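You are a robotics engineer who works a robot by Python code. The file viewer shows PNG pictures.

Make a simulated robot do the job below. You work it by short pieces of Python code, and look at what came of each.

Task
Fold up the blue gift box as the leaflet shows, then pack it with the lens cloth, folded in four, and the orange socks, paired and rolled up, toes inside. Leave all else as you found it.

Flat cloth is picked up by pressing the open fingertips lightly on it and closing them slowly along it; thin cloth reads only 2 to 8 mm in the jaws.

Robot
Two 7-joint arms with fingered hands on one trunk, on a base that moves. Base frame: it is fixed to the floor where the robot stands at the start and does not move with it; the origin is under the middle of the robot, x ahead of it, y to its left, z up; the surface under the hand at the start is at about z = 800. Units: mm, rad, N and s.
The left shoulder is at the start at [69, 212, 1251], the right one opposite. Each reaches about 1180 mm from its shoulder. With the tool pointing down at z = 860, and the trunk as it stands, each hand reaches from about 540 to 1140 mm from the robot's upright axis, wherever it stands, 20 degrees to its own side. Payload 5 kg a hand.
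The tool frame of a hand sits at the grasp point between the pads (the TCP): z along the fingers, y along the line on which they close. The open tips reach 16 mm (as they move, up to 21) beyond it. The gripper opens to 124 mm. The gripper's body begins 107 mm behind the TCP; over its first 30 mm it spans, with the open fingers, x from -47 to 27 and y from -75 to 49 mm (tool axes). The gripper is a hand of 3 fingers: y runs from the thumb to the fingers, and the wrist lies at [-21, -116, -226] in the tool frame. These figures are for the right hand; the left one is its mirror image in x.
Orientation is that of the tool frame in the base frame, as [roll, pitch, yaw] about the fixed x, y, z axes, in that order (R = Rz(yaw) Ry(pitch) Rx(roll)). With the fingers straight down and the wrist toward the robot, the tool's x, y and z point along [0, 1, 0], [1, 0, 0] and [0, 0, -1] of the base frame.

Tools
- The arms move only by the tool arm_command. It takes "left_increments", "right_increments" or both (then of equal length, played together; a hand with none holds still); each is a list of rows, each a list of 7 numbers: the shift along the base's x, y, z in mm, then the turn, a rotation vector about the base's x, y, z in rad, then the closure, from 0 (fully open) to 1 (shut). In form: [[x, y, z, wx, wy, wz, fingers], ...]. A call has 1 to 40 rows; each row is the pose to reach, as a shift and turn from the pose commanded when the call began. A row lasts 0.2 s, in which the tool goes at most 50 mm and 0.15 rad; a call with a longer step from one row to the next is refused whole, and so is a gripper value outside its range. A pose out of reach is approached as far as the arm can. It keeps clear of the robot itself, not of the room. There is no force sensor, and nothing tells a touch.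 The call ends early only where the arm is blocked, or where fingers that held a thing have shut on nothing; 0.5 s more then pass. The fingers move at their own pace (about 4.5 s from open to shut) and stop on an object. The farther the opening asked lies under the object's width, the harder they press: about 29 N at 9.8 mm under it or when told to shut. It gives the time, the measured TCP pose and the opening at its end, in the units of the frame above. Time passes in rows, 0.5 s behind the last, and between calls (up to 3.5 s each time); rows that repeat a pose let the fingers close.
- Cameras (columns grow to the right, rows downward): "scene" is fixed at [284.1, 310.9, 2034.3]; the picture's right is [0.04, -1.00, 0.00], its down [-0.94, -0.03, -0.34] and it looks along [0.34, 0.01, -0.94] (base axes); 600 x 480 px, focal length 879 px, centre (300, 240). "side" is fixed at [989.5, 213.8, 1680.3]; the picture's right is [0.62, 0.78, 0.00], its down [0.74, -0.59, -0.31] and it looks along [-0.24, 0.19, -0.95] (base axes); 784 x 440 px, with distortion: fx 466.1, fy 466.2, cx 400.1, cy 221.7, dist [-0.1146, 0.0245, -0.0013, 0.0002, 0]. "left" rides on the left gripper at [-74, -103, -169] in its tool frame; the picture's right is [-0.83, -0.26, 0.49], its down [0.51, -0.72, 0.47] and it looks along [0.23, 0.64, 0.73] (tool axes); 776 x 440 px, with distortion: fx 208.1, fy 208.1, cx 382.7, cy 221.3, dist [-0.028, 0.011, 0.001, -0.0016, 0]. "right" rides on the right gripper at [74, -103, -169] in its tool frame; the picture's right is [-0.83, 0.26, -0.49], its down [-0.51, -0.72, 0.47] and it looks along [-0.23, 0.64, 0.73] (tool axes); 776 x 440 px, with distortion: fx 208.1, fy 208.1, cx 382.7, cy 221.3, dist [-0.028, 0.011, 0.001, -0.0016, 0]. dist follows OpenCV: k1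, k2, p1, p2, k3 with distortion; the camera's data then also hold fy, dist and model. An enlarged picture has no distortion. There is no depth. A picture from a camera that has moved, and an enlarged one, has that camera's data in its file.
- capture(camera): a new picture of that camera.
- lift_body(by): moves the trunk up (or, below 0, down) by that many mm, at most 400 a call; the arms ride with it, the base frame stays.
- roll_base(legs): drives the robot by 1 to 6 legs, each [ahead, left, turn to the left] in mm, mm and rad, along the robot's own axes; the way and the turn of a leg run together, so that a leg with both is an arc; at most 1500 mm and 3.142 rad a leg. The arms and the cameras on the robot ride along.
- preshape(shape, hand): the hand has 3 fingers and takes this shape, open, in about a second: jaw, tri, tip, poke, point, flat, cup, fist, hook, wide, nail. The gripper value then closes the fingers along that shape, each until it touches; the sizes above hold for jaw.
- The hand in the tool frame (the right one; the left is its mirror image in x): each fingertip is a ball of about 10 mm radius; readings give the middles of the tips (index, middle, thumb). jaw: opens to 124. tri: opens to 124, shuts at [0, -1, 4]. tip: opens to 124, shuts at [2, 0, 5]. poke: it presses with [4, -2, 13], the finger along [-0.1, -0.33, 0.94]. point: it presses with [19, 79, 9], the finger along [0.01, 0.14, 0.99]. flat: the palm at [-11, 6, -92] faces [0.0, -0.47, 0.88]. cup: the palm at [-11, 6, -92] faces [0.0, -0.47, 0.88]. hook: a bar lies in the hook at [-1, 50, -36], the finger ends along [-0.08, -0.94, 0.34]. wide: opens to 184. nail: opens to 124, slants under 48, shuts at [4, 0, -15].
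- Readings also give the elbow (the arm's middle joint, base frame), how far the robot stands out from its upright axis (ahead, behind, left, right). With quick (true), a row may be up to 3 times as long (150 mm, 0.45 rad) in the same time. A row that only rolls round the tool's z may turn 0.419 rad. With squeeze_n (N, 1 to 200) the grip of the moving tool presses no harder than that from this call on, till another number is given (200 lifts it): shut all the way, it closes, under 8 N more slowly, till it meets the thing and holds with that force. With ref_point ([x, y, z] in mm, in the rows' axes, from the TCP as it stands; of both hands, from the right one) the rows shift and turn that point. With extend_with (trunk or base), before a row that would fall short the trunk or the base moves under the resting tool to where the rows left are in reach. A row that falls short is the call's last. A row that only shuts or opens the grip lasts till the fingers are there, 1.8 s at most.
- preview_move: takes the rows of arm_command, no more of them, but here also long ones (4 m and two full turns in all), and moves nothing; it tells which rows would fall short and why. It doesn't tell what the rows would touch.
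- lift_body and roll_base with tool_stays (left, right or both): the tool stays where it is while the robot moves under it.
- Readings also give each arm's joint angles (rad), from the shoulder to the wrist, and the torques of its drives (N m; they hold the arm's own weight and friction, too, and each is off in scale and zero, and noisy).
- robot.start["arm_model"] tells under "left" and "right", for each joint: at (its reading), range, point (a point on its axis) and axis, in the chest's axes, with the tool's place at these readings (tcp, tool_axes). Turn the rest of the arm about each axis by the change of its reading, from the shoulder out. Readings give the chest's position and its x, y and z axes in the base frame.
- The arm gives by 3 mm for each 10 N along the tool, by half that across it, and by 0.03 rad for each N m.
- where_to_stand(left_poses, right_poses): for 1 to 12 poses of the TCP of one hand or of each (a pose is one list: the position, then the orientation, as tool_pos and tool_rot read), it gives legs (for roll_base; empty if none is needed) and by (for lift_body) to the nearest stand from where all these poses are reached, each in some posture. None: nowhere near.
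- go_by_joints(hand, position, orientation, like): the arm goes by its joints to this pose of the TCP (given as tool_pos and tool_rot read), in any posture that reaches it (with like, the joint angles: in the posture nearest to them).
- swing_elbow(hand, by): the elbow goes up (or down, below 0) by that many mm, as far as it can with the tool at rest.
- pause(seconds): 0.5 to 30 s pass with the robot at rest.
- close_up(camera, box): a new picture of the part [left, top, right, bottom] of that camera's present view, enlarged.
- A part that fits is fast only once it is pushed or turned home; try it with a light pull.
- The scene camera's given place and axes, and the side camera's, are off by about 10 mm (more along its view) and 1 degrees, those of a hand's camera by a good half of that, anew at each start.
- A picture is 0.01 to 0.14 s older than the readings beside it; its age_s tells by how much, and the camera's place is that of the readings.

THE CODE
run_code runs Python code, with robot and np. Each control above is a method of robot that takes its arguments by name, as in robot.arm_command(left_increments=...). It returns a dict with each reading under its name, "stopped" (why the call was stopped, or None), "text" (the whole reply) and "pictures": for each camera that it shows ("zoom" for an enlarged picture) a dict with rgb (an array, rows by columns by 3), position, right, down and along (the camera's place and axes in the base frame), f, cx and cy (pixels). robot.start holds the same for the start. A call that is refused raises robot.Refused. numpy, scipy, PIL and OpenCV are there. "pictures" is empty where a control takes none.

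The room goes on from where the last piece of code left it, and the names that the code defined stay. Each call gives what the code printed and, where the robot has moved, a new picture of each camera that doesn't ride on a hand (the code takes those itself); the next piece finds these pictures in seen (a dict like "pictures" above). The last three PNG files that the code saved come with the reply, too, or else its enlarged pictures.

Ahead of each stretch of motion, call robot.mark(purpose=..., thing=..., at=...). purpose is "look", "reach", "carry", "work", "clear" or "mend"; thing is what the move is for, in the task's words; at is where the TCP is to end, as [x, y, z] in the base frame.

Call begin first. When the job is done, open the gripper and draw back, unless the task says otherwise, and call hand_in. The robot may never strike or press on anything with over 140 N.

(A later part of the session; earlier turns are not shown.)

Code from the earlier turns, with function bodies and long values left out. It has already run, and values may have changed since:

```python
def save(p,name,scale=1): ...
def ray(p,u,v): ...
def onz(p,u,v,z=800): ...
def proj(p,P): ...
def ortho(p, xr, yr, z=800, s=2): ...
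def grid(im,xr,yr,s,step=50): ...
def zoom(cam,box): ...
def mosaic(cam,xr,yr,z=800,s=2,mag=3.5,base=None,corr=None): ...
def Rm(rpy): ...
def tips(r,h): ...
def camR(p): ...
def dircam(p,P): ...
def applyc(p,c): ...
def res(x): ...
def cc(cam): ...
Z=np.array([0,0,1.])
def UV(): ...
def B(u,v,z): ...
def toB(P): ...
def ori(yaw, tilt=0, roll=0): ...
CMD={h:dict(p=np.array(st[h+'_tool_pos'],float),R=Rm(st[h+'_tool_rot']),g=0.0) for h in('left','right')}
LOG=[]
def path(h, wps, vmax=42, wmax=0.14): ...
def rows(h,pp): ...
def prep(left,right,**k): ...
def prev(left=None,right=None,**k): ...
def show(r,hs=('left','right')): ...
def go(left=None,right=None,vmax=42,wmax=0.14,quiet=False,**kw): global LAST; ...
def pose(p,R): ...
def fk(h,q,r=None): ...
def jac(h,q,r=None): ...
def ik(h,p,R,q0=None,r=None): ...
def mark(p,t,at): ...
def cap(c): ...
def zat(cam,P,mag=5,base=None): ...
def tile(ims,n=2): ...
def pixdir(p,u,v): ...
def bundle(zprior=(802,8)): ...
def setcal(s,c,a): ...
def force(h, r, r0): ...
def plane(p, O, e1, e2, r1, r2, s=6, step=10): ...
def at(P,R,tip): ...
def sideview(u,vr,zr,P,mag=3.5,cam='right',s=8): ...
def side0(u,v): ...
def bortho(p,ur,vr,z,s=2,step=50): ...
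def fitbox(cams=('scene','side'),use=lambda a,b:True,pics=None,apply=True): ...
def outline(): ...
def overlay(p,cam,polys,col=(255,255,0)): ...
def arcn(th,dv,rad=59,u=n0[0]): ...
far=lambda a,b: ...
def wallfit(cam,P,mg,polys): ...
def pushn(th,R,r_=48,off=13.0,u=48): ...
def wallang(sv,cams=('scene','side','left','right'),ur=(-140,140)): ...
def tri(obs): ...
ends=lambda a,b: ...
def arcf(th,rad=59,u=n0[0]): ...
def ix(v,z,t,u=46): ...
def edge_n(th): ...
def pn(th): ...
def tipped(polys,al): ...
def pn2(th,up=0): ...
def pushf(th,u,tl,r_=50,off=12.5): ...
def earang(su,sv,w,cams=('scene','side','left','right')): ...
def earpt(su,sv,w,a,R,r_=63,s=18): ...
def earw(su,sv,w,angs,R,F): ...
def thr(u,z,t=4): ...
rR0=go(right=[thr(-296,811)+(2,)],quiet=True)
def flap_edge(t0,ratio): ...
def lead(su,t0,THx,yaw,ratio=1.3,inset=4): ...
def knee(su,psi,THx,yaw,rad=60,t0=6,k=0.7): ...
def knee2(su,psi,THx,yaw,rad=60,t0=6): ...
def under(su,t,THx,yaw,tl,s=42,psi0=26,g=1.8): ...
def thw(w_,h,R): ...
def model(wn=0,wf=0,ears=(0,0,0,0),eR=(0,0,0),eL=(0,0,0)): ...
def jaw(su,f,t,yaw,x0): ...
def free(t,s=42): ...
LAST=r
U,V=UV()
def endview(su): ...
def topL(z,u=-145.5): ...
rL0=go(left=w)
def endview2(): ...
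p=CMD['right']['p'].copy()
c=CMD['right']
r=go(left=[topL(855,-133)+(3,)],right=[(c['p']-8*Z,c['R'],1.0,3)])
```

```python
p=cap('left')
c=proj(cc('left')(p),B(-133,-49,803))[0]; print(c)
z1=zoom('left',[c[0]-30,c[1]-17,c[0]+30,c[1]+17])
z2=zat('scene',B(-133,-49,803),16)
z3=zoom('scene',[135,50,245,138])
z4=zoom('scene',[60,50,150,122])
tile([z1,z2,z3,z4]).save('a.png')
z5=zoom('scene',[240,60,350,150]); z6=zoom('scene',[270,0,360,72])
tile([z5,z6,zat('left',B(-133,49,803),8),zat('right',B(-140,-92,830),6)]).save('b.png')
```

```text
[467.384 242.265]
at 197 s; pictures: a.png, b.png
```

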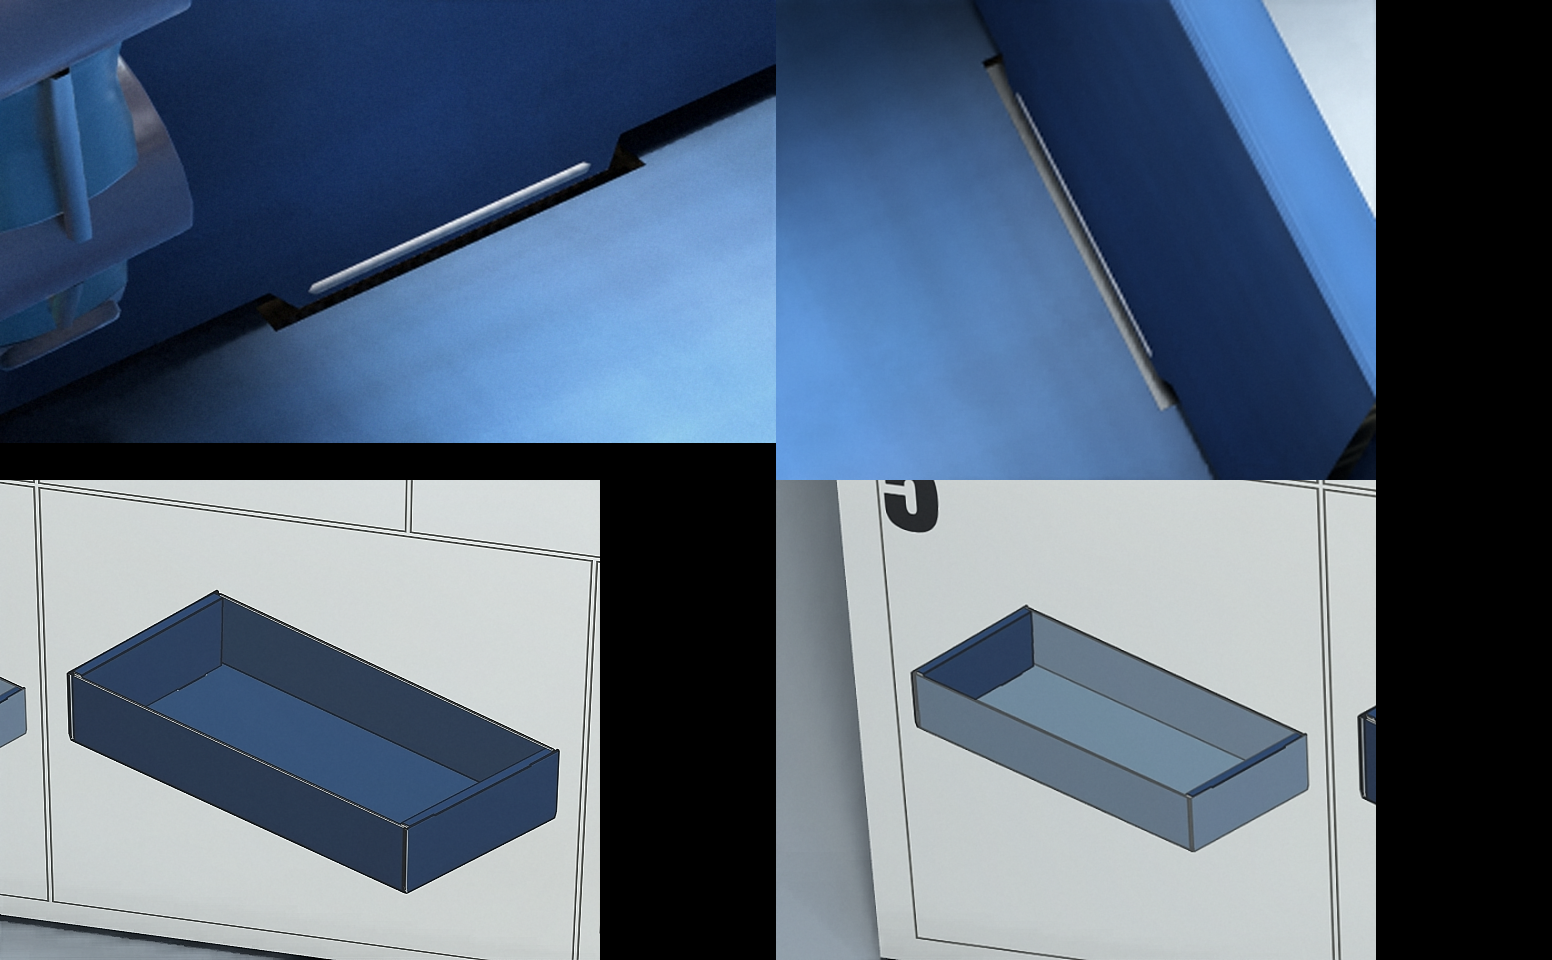

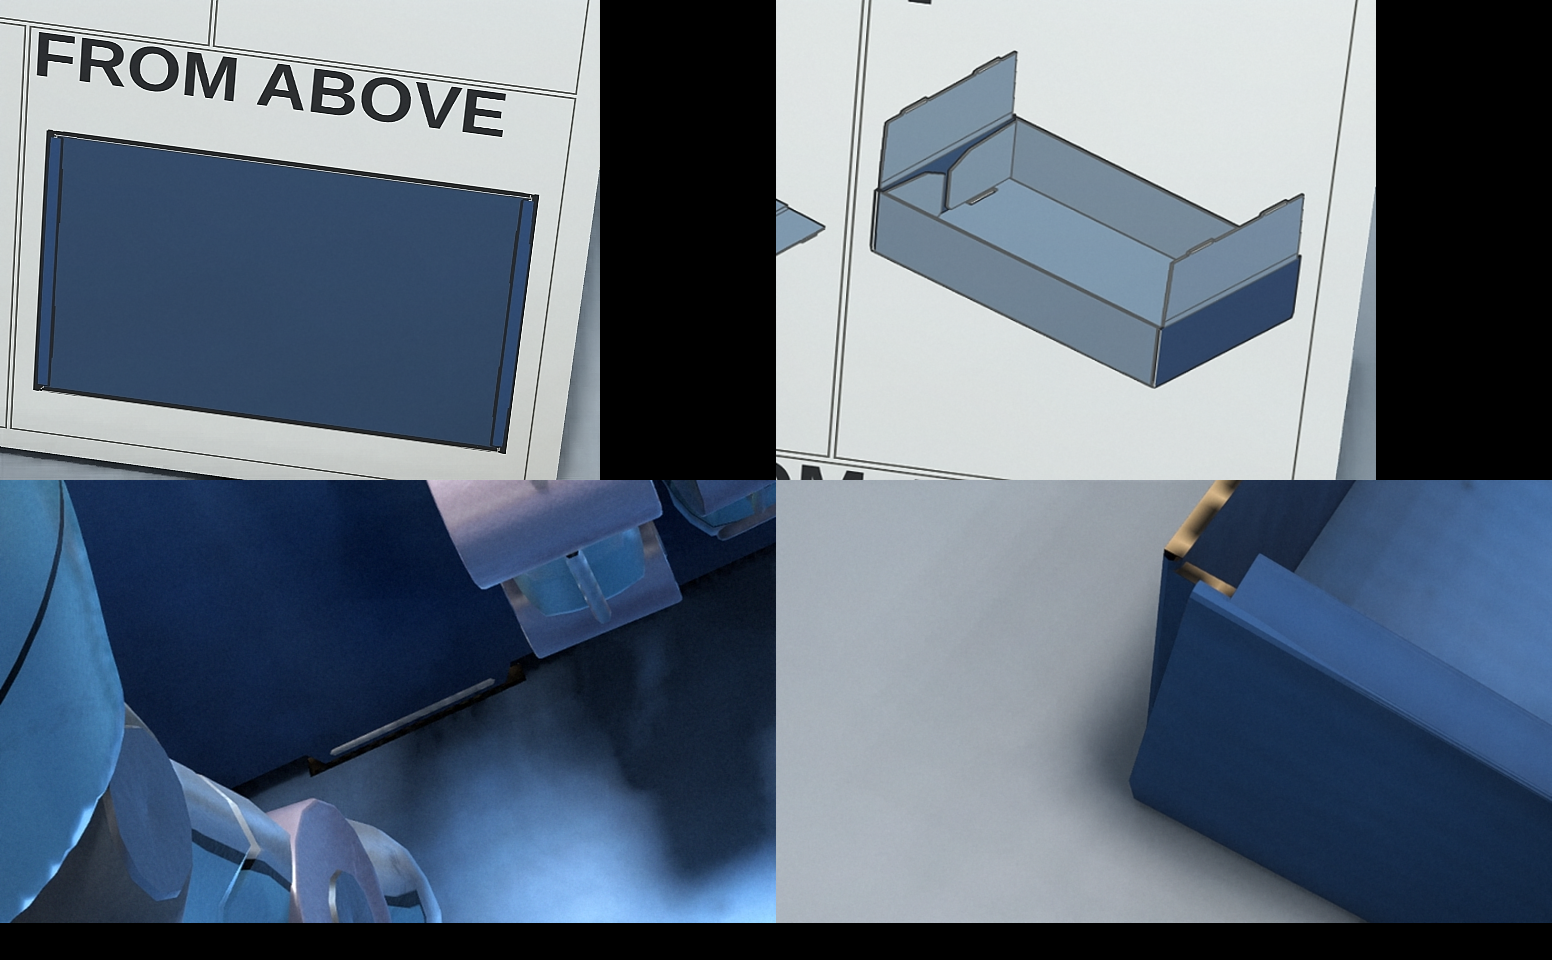

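```python
L=cc('left')(z1); S=cc('scene')(z2)
def onu(p,u_,v_,uu):
    o=toB(p['position']); d=toB(np.array(p['position'])+100*np.array(ray(p,u_,v_)).reshape(-1)[-3:])-o
    return o+d*(uu-o[0])/d[0]
for n,(a,b) in dict(slotL=(277,331),slotR=(645,164),slotLo=(258,305),tabL=(300,310),tabR=(607,170),wallL=(270,293),wallR=(623,132),nubL=(310,291),nubR=(590,165)).items():
    print(n,toB(onz(L,a,b,801.8)).round(2))
print('camL',toB(L['position']),'camS',toB(S['position']))
for n,(a,b) in dict(slotFar=(983-776,63),slotNear=(1162-776,411),slotNearO=(1177-776,404),slotFarO=(1001-776,55),nubF=(1018-776,95),nubN=(1151-776,356),wallN=(1177-776,404),wallN2=(1214-776,478)).items():
    print(n,toB(onz(S,a,b,801.8)).round(2))
print(set(k for l in LOG for k in l), [l['text'] for l in LOG if 'click' in l['text'].lower()])
```

```text
slotL [-125.66  -34.13  801.8 ]
slotR [-126.36  -71.31  801.8 ]
slotLo [-130.45  -34.31  801.8 ]
tabL [-127.16  -37.14  801.8 ]
tabR [-127.82  -68.37  801.8 ]
wallL [-131.41  -35.97  801.8 ]
wallR [-132.14  -72.41  801.8 ]
nubL [-129.19  -39.09  801.8 ]
nubR [-129.55  -67.64  801.8 ]
camL [ 85.388   8.679 964.451] camS [ 162.957 -359.835 2038.624]
slotFar [-132.82  -29.76  801.8 ]
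slotNear [-133.47  -66.84  801.8 ]
slotNearO [-135.03  -66.77  801.8 ]
slotFarO [-134.7   -29.71  801.8 ]
nubF [-134.46  -33.87  801.8 ]
nubN [-134.83  -61.65  801.8 ]
wallN [-135.03  -66.77  801.8 ]
wallN2 [-135.08  -74.54  801.8 ]
{'left_elbow', 'right_tool_rot', 'trunk travel left (down, up)', 'right_joint torques', 'left_joint angles', 'right_tool_pos', 'right_width', 'left_width', 'clock', "left joints allow a turn about the tool's z of", 'left_fingertips', 'left_shape', "right joints allow a turn about the tool's z of", 'left_joint torques', 'right_fingertips', 'right_elbow', 'stands out', 'chest axes', 'robot x, y, heading', 'chest position', 'text', 'right_shape', 'stopped', 'left_tool_rot', 'right_joint angles', 'left_tool_pos'} []
at 197 s; pictures: none, as the robot has not moved
```

```python
c=CMD['right']
r=go(right=[(c['p'],c['R'],1.0,3)],squeeze_n=10)
def tabs():
    p=cap('left'); return [zat('left',B(-130,-52,803),13,p),zat('scene',B(-133,-49,803),16),zat('left',B(-130,49,803),8,p),zat('right',B(-140,-92,850),6)]
tile(tabs()).save('a.png')
```

```text
t 198.2
right [734.6, 191.4, 827.8] err [-0.8  1.1  4.7] [ 0.003 -0.001 -0.003] w 11.0 tips [[8.0, 12.9, 4.3], [-15.0, 14.2, 3.7], [-0.4, -11.7, 1.9]] 
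   q [1.693, 0.112, -1.428, 1.108, 1.714, -1.25, -1.122] tau [40.94, -2.71, 10.91, 4.67, 0.14, -0.27, 0.05]
at 198 s; pictures: scene, side, a.png
```

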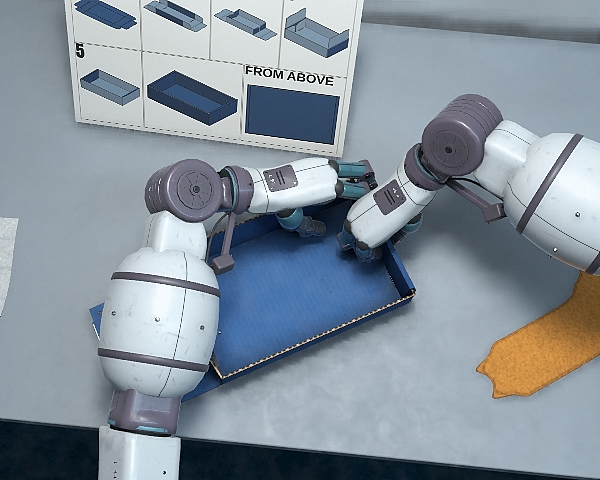

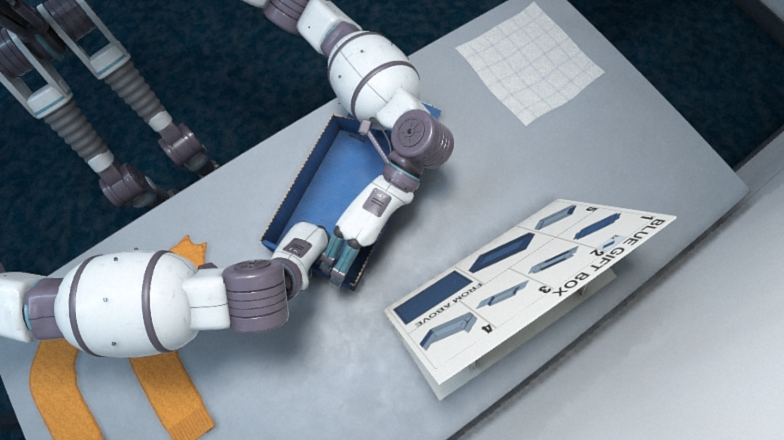

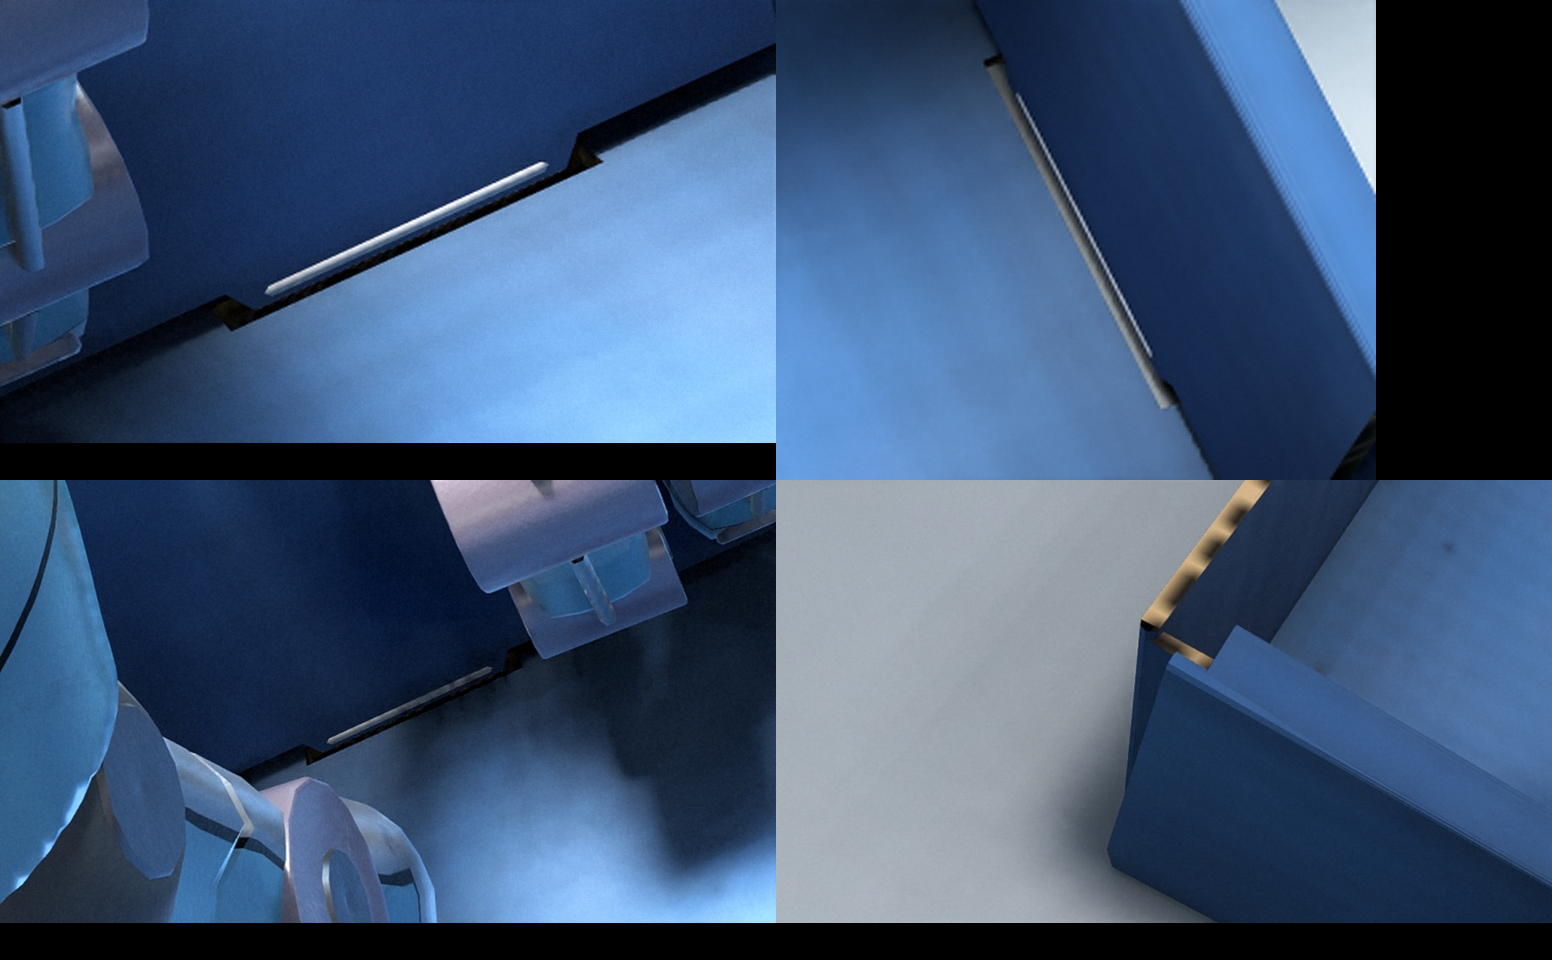

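```python
a=zat('scene',B(-138,-90,835),18); b=zat('side',B(-138,90,850),22); c_=zat('right',B(-141,-92,862),14); d=zat('left',B(-130,-90,835),8)
tile([a,b,c_,d]).save('a.png')
tile([zat('side',B(-138,60,860),14),zat('left',B(-135,60,868),12),zat('scene',B(-138,70,860),12),zat('right',B(-140,60,860),5)]).save('b.png')
print(toB(LAST['right_tool_pos']),toB(tips(LAST,'left')),toB(tips(LAST,'right')))
```

```text
[-141.021   -2.217  827.8  ] [[-129.907   45.735  876.563]
 [-133.813   71.083  873.963]
 [ -56.587   56.222  838.514]] [[-128.608  -10.172  822.185]
 [-127.316   12.831  822.695]
 [-152.856   -1.848  827.109]]
at 198 s; pictures: a.png, b.png
```

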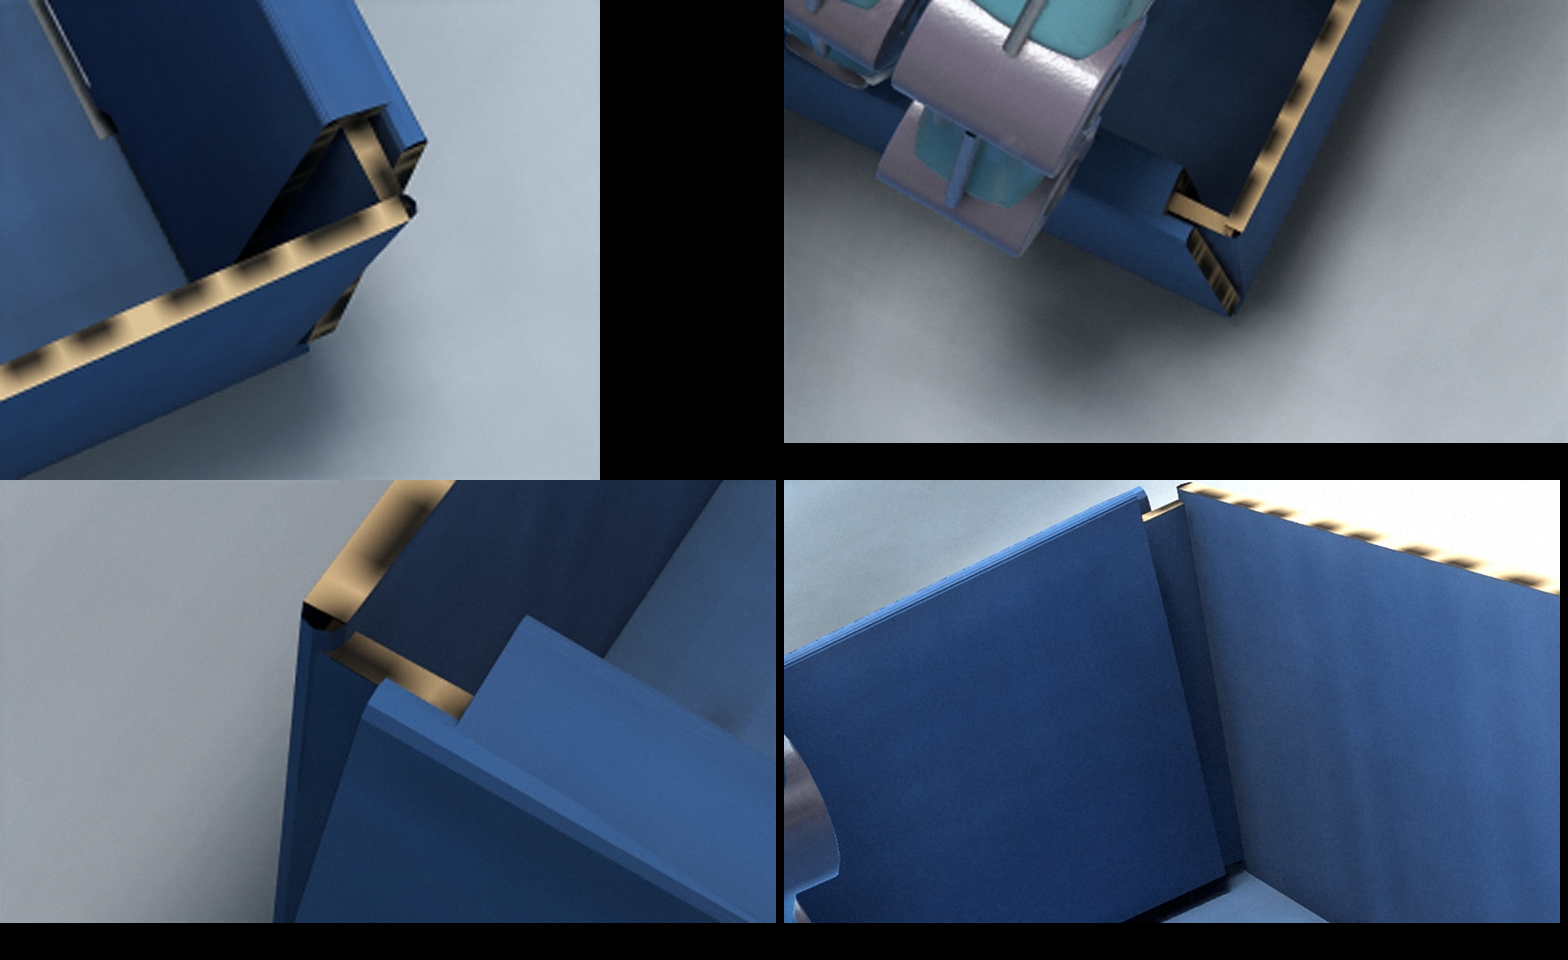

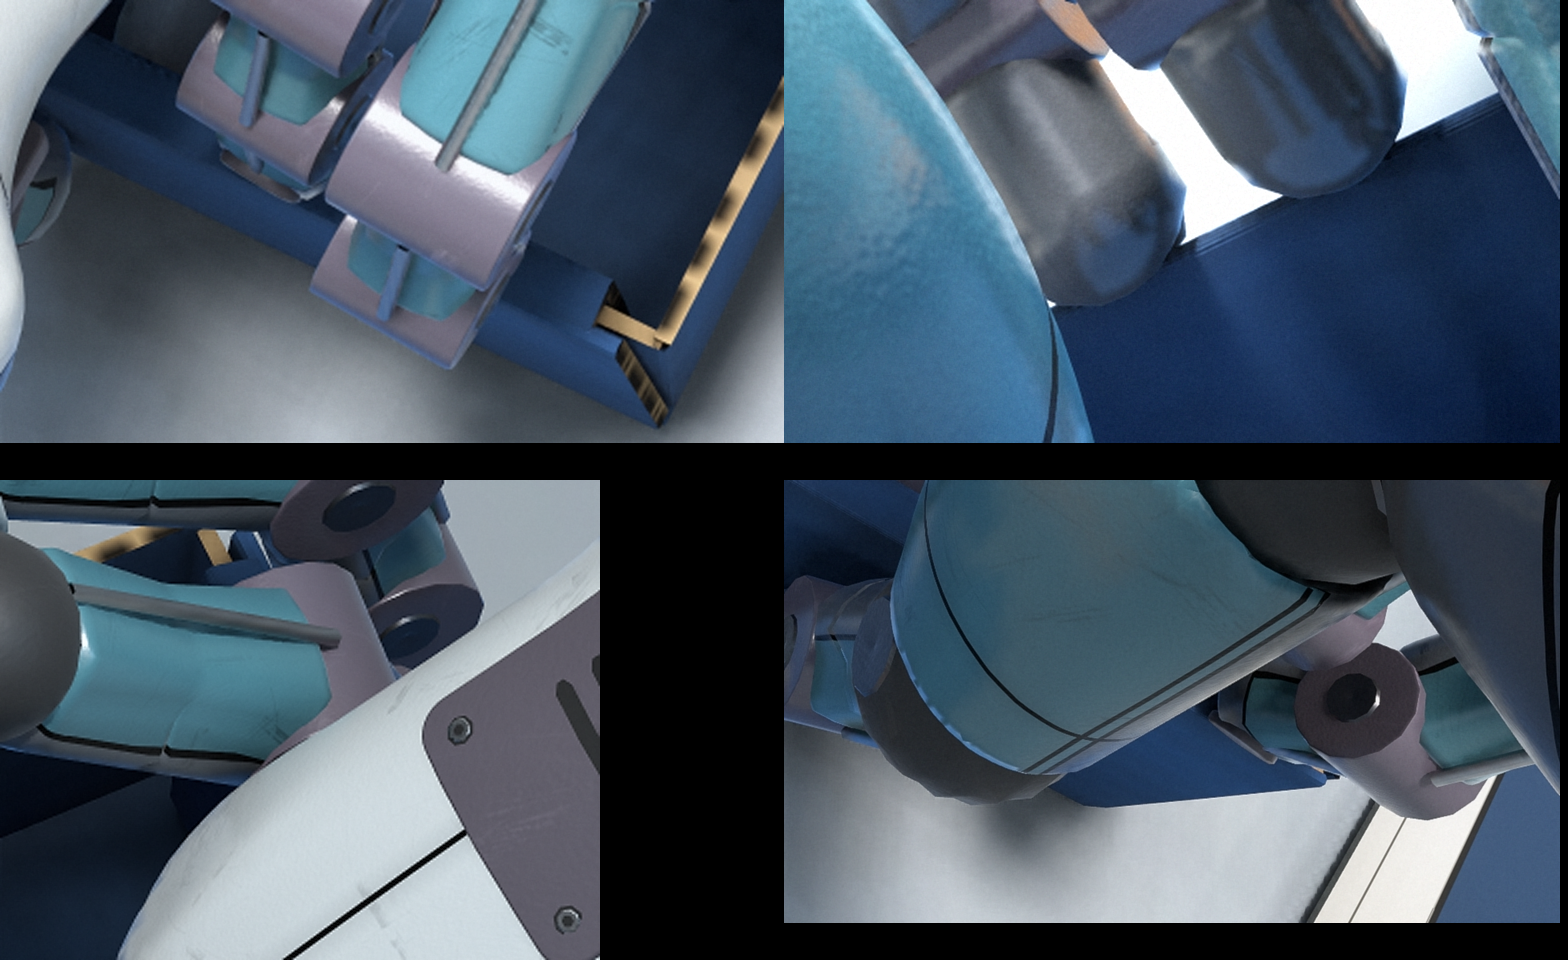

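```python
tile([zat('scene',B(285,55,802),14),zat('scene',B(150,-50,802),14),zat('side',B(150,-50,802),18),zat('side',B(285,55,802),18)]).save('a.png')
tile([zoom('scene',[155,68,185,92]),zoom('scene',[205,85,240,113]),zat('left',B(-128,-88,804),22),zat('left',B(-128,-68,804),30)]).save('b.png')
```

```text
at 198 s; pictures: a.png, b.png
```

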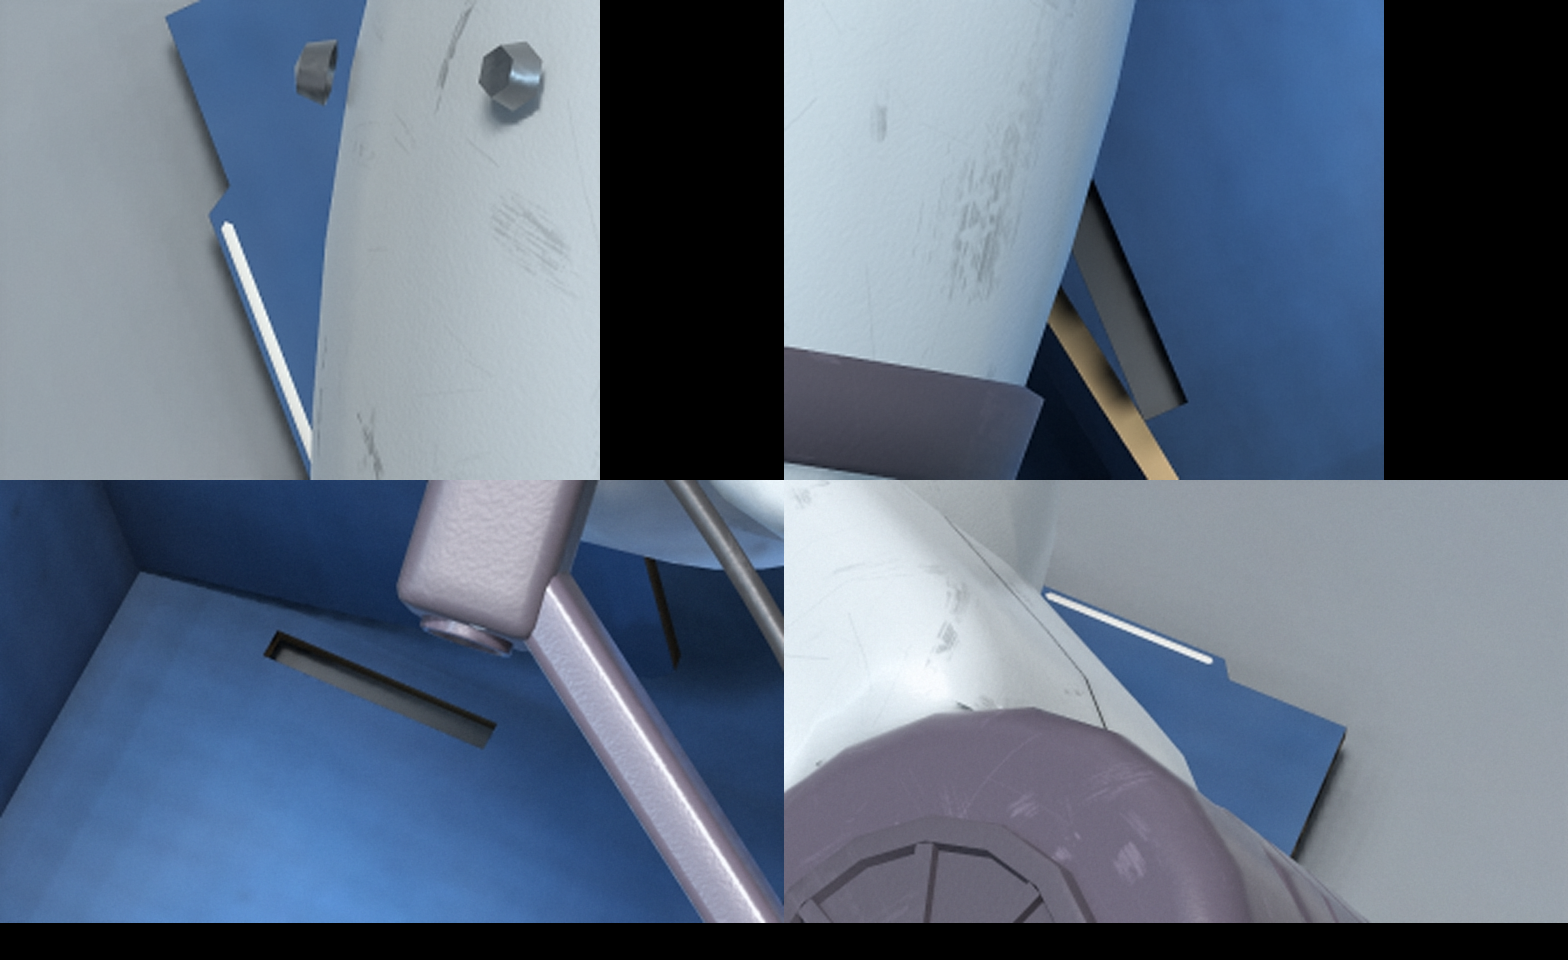

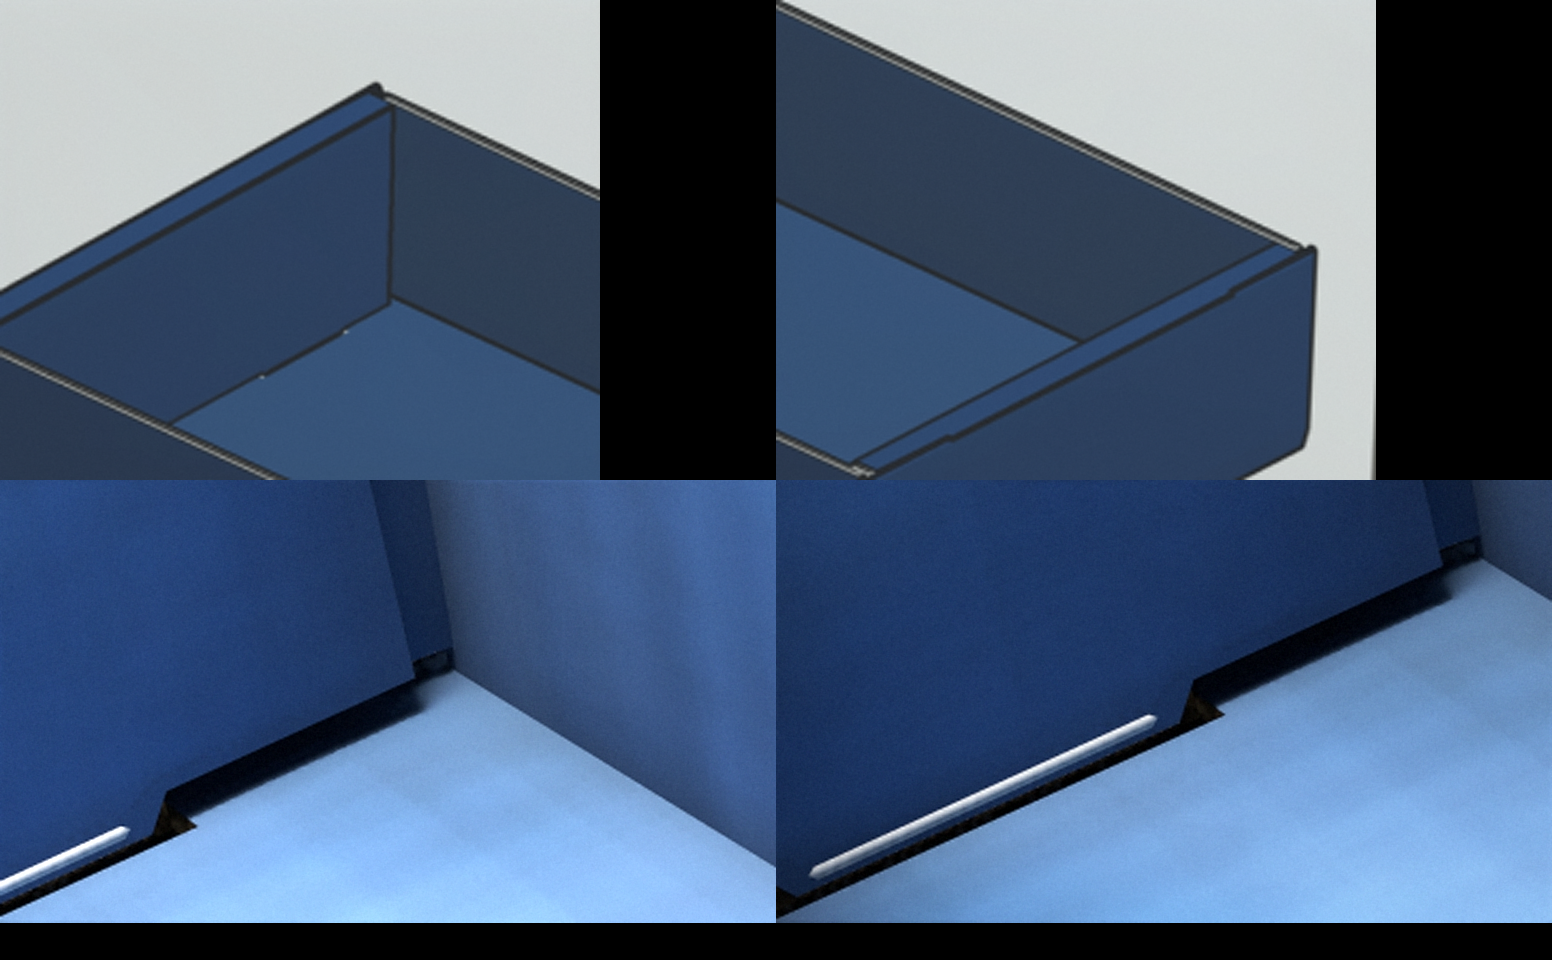

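```python
r0=LAST
r=go(left=[topL(845,-130.5)+(3,)])
print(force('left',r,r0))
tile(tabs()).save('a.png')
```

```text
t 199.3
left [766.0, 262.0, 858.9] err [ 1.  -0.4 25. ] [-0.048 -0.058  0.   ] w 64.4 tips [[-9.0, 41.2, 4.5], [14.2, 45.4, 4.9], [0.3, -42.3, 3.0]] 
   q [0.986, 0.661, -0.3, 1.37, 1.798, -1.279, -1.086] tau [5.68, 17.43, -5.92, -4.62, -9.4, -2.35, -0.21]
[-0.237 -1.661 12.347]
at 199 s; pictures: scene, side, a.png
```

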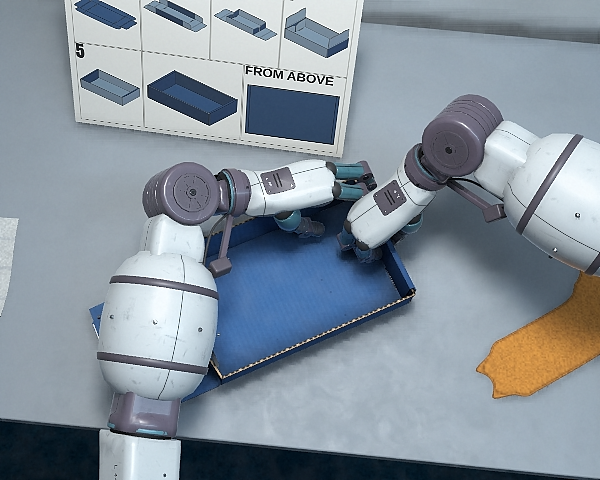

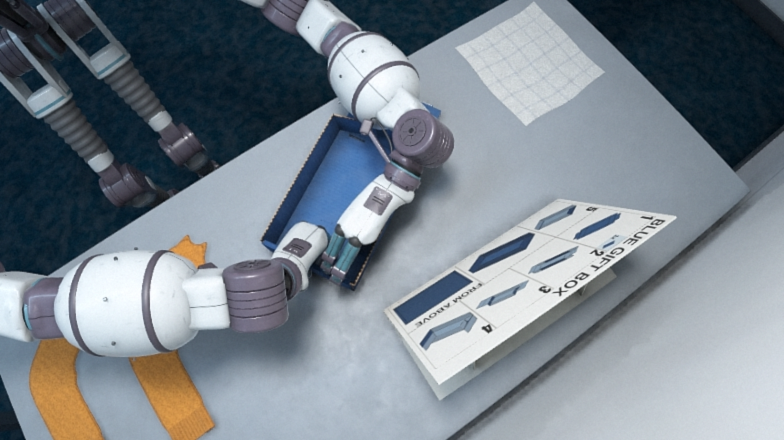

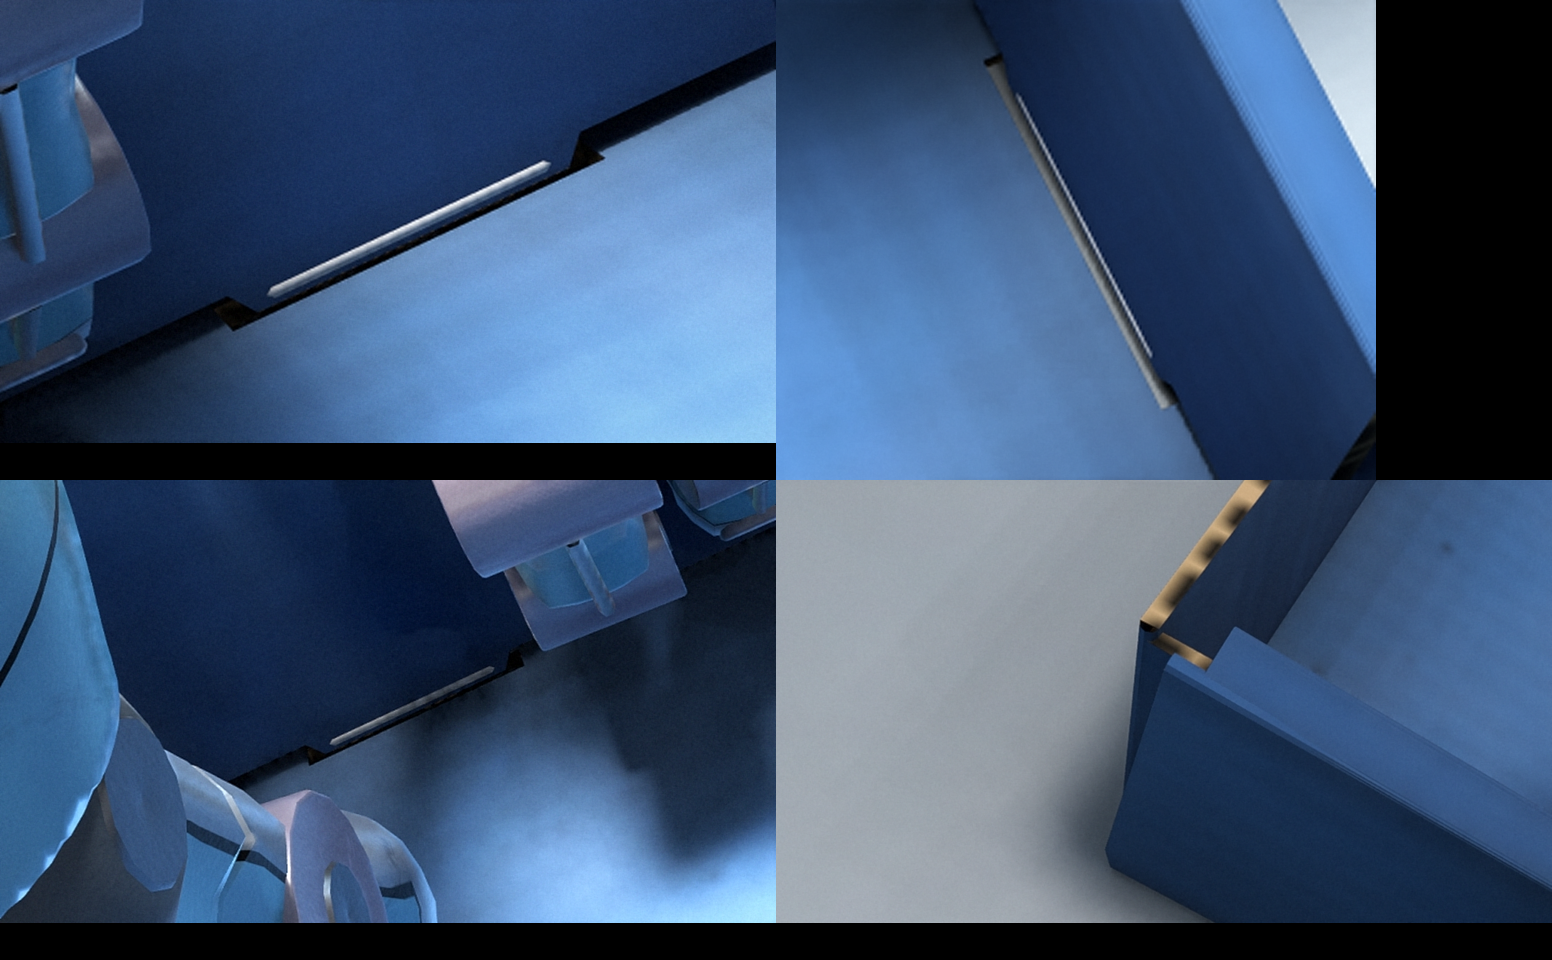

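```python
c=CMD['right']
r=go(right=[(c['p']-7*U+2*Z,c['R'],0.87,2),(c['p']-7*U+2*Z,c['R'],0.87,1)])
show(r,['left'])
tile(tabs()).save('a.png')
```

```text
t 200.4
right [736.8, 185.1, 827.3] err [-1.6  1.2  2.2] [ 0.003 -0.002 -0.002] w 16.5 tips [[8.6, 16.6, 5.1], [-15.6, 17.2, 3.7], [-1.0, -14.1, 1.6]] 
   q [1.703, 0.12, -1.445, 1.107, 1.733, -1.244, -1.134] tau [46.86, -0.9, 14.82, 3.62, 0.14, -0.54, 0.07]
left [766.1, 261.3, 858.8] err [ 1.1 -1.1 24.9] [-0.052 -0.058 -0.   ] w 63.8 tips [[-7.8, 40.8, 4.5], [16.1, 44.1, 5.0], [0.3, -42.3, 3.0]] 
   q [0.986, 0.661, -0.298, 1.372, 1.799, -1.278, -1.086] tau [4.41, 19.72, -5.58, -5.54, -9.97, -2.82, -0.11]
at 200 s; pictures: scene, side, a.png
```

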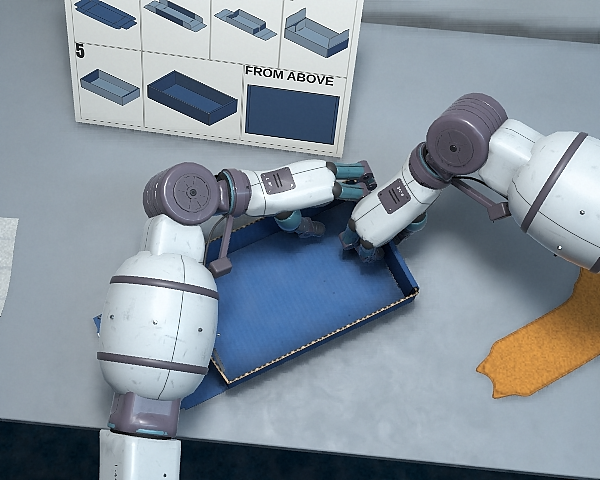

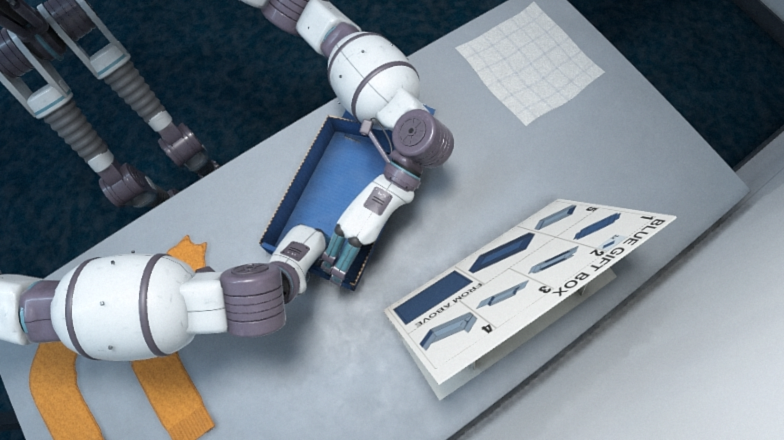

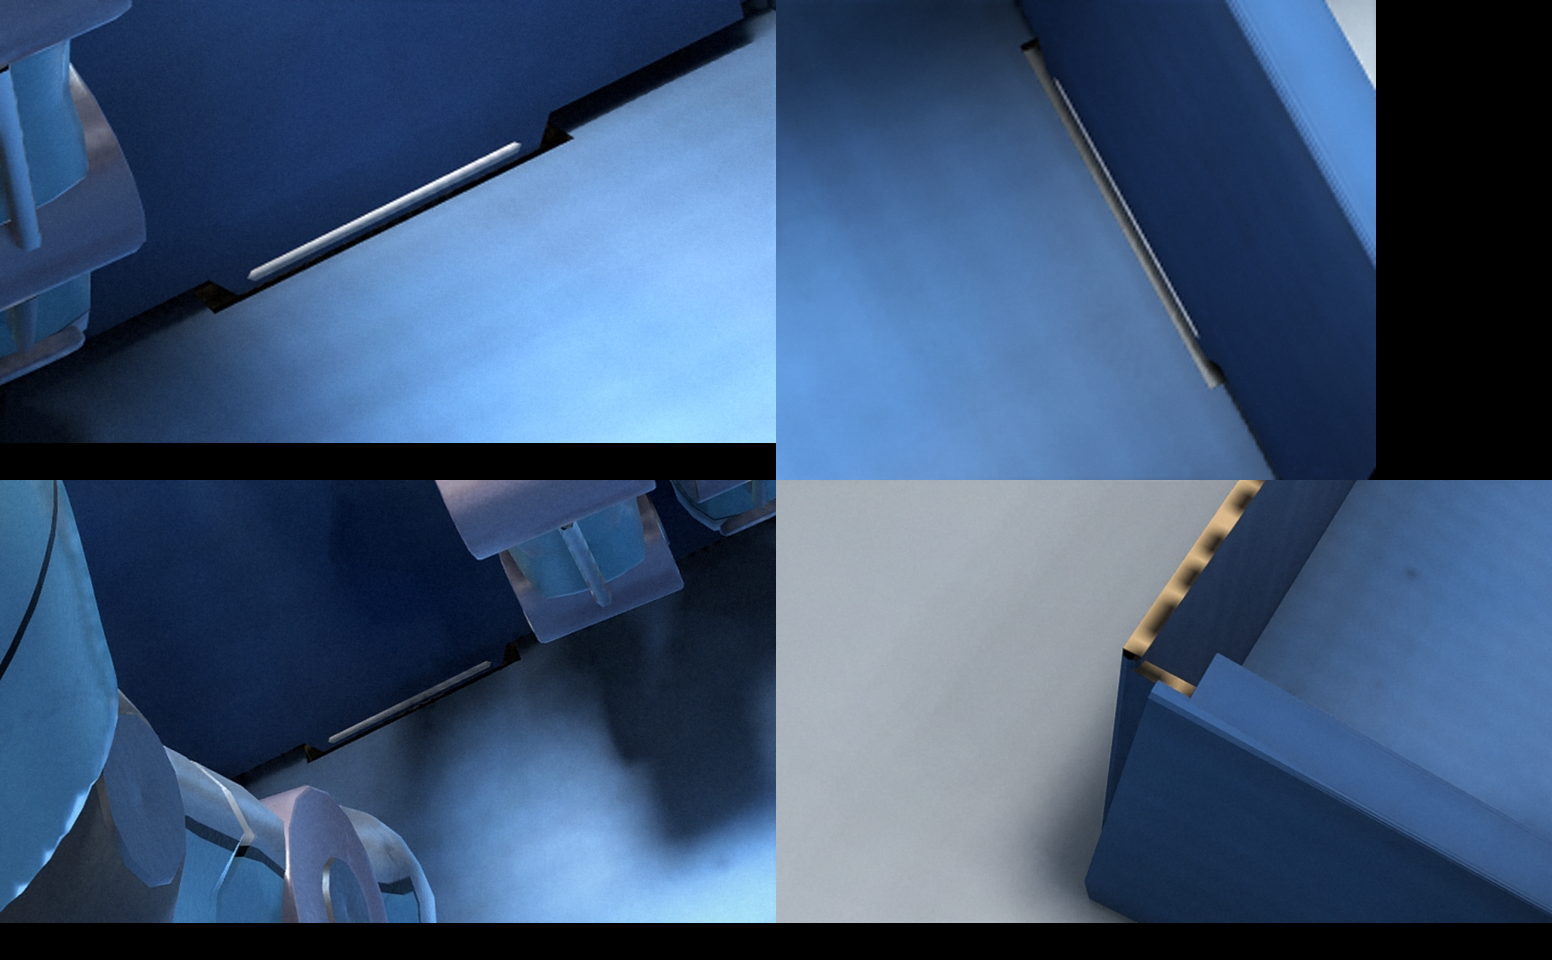

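```python
a2=zat('scene',B(-142,-92,835),18); b2=zat('side',B(-138,90,850),22)
tile([a,a2,b,b2]).save('a.png')
print(wallang(-1)); print(wallang(1))
```

```text
{'scene': (84.0, -7.3), 'side': (80.0, -9.5), 'left': (36.0, -2.5), 'right': (81.5, -2.2)}
{'scene': (89.5, -11.3), 'side': (86.5, -6.4), 'left': (90.5, -9.3), 'right': (19.5, -6.7)}
at 200 s; pictures: a.png
```

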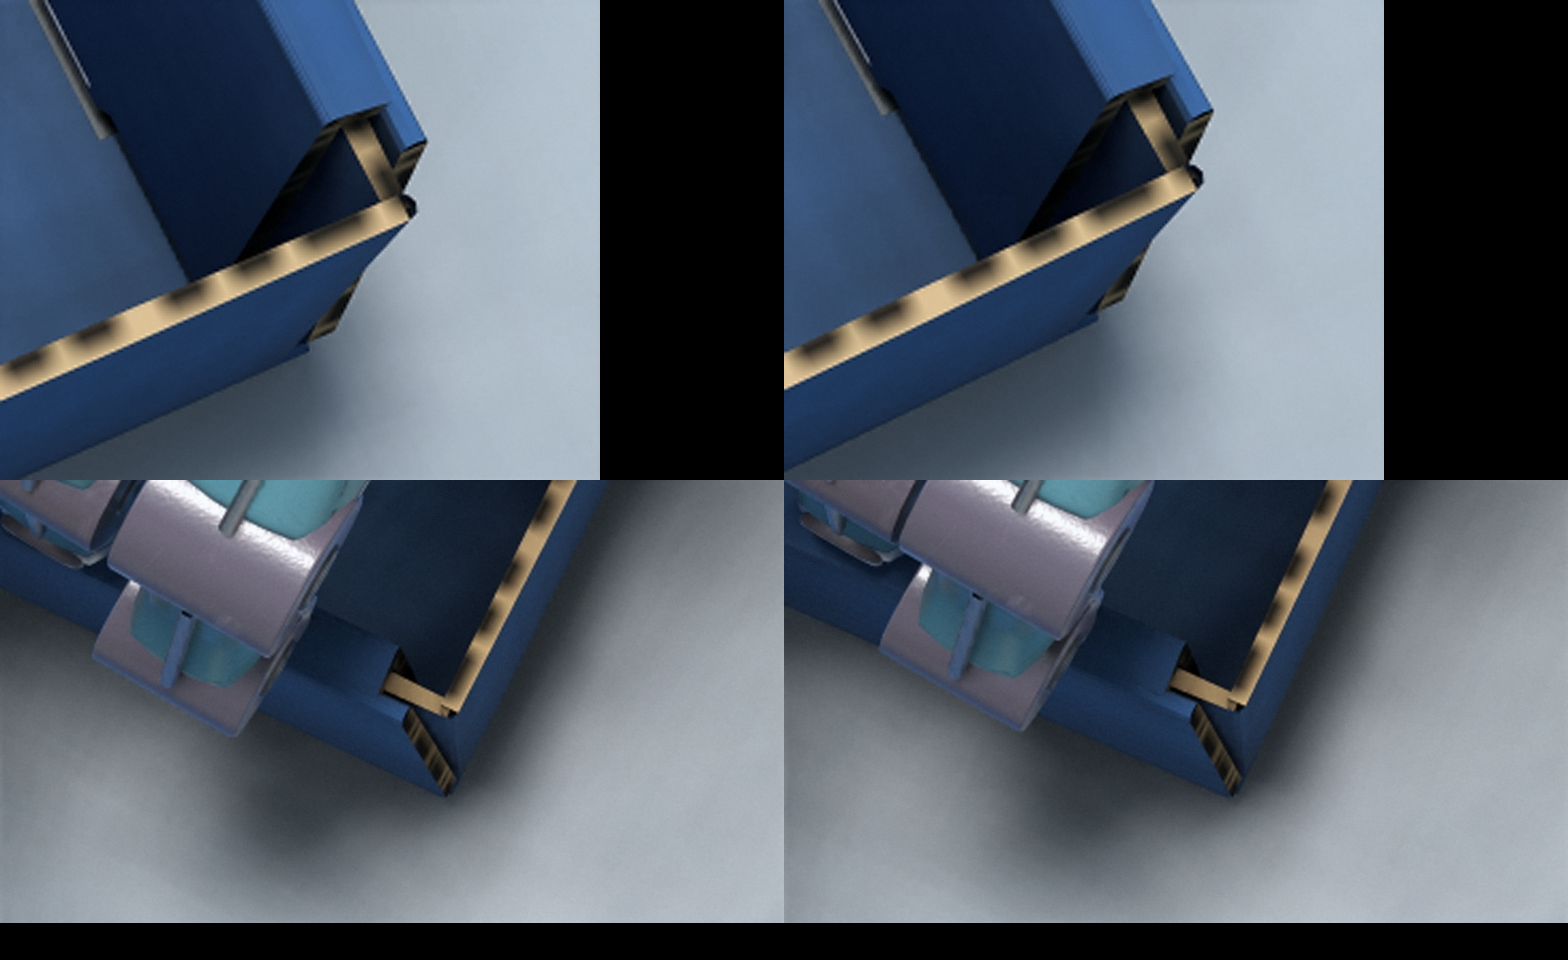

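```python
c=CMD['right']
pr=c['p']+(-143-toB(c['p'])[0])*U; pr[2]=827
mark('mend','blue gift box: press the inner edge of the right roll down',topL(857,-122)[0])
r=go(right=[(pr,c['R'],1.0,3),(pr,c['R'],1.0,5)],left=[topL(872,-131)+(2,),topL(884,-129)+(1,),topL(884,-122)+(1,),topL(872,-122)+(2,),topL(859,-122)+(2,)],squeeze_n=10)
print(toB(tips(r,'left')))
tile(tabs()[:3]+[zat('left',B(-130,60,868),12)]).save('a.png')
```

```text
t 202.5
left [761.6, 268.6, 856.1] err [ 0.3 -1.5  8.2] [-0.005 -0.006  0.01 ] w 62.9 tips [[-7.8, 43.2, 6.0], [14.8, 42.0, 5.3], [-0.5, -40.8, 3.6]] 
   q [0.997, 0.691, -0.33, 1.393, 1.775, -1.285, -1.019] tau [24.08, 20.86, 6.28, 3.33, -3.29, -0.12, -0.5]
right [736.4, 190.8, 826.2] err [ 0.8  1.1 -0.8] [0.002 0.001 0.   ] w 13.6 tips [[9.0, 14.5, 4.8], [-14.5, 21.3, 4.7], [-0.2, -10.7, 2.0]] 
   q [1.703, 0.113, -1.443, 1.108, 1.73, -1.243, -1.127] tau [48.21, -1.06, 15.11, 4.01, 0.53, -0.87, 0.11]
[[-123.923   46.933  870.509]
 [-124.      69.325  867.15 ]
 [ -47.518   53.881  835.451]]
at 202 s; pictures: scene, side, a.png
```

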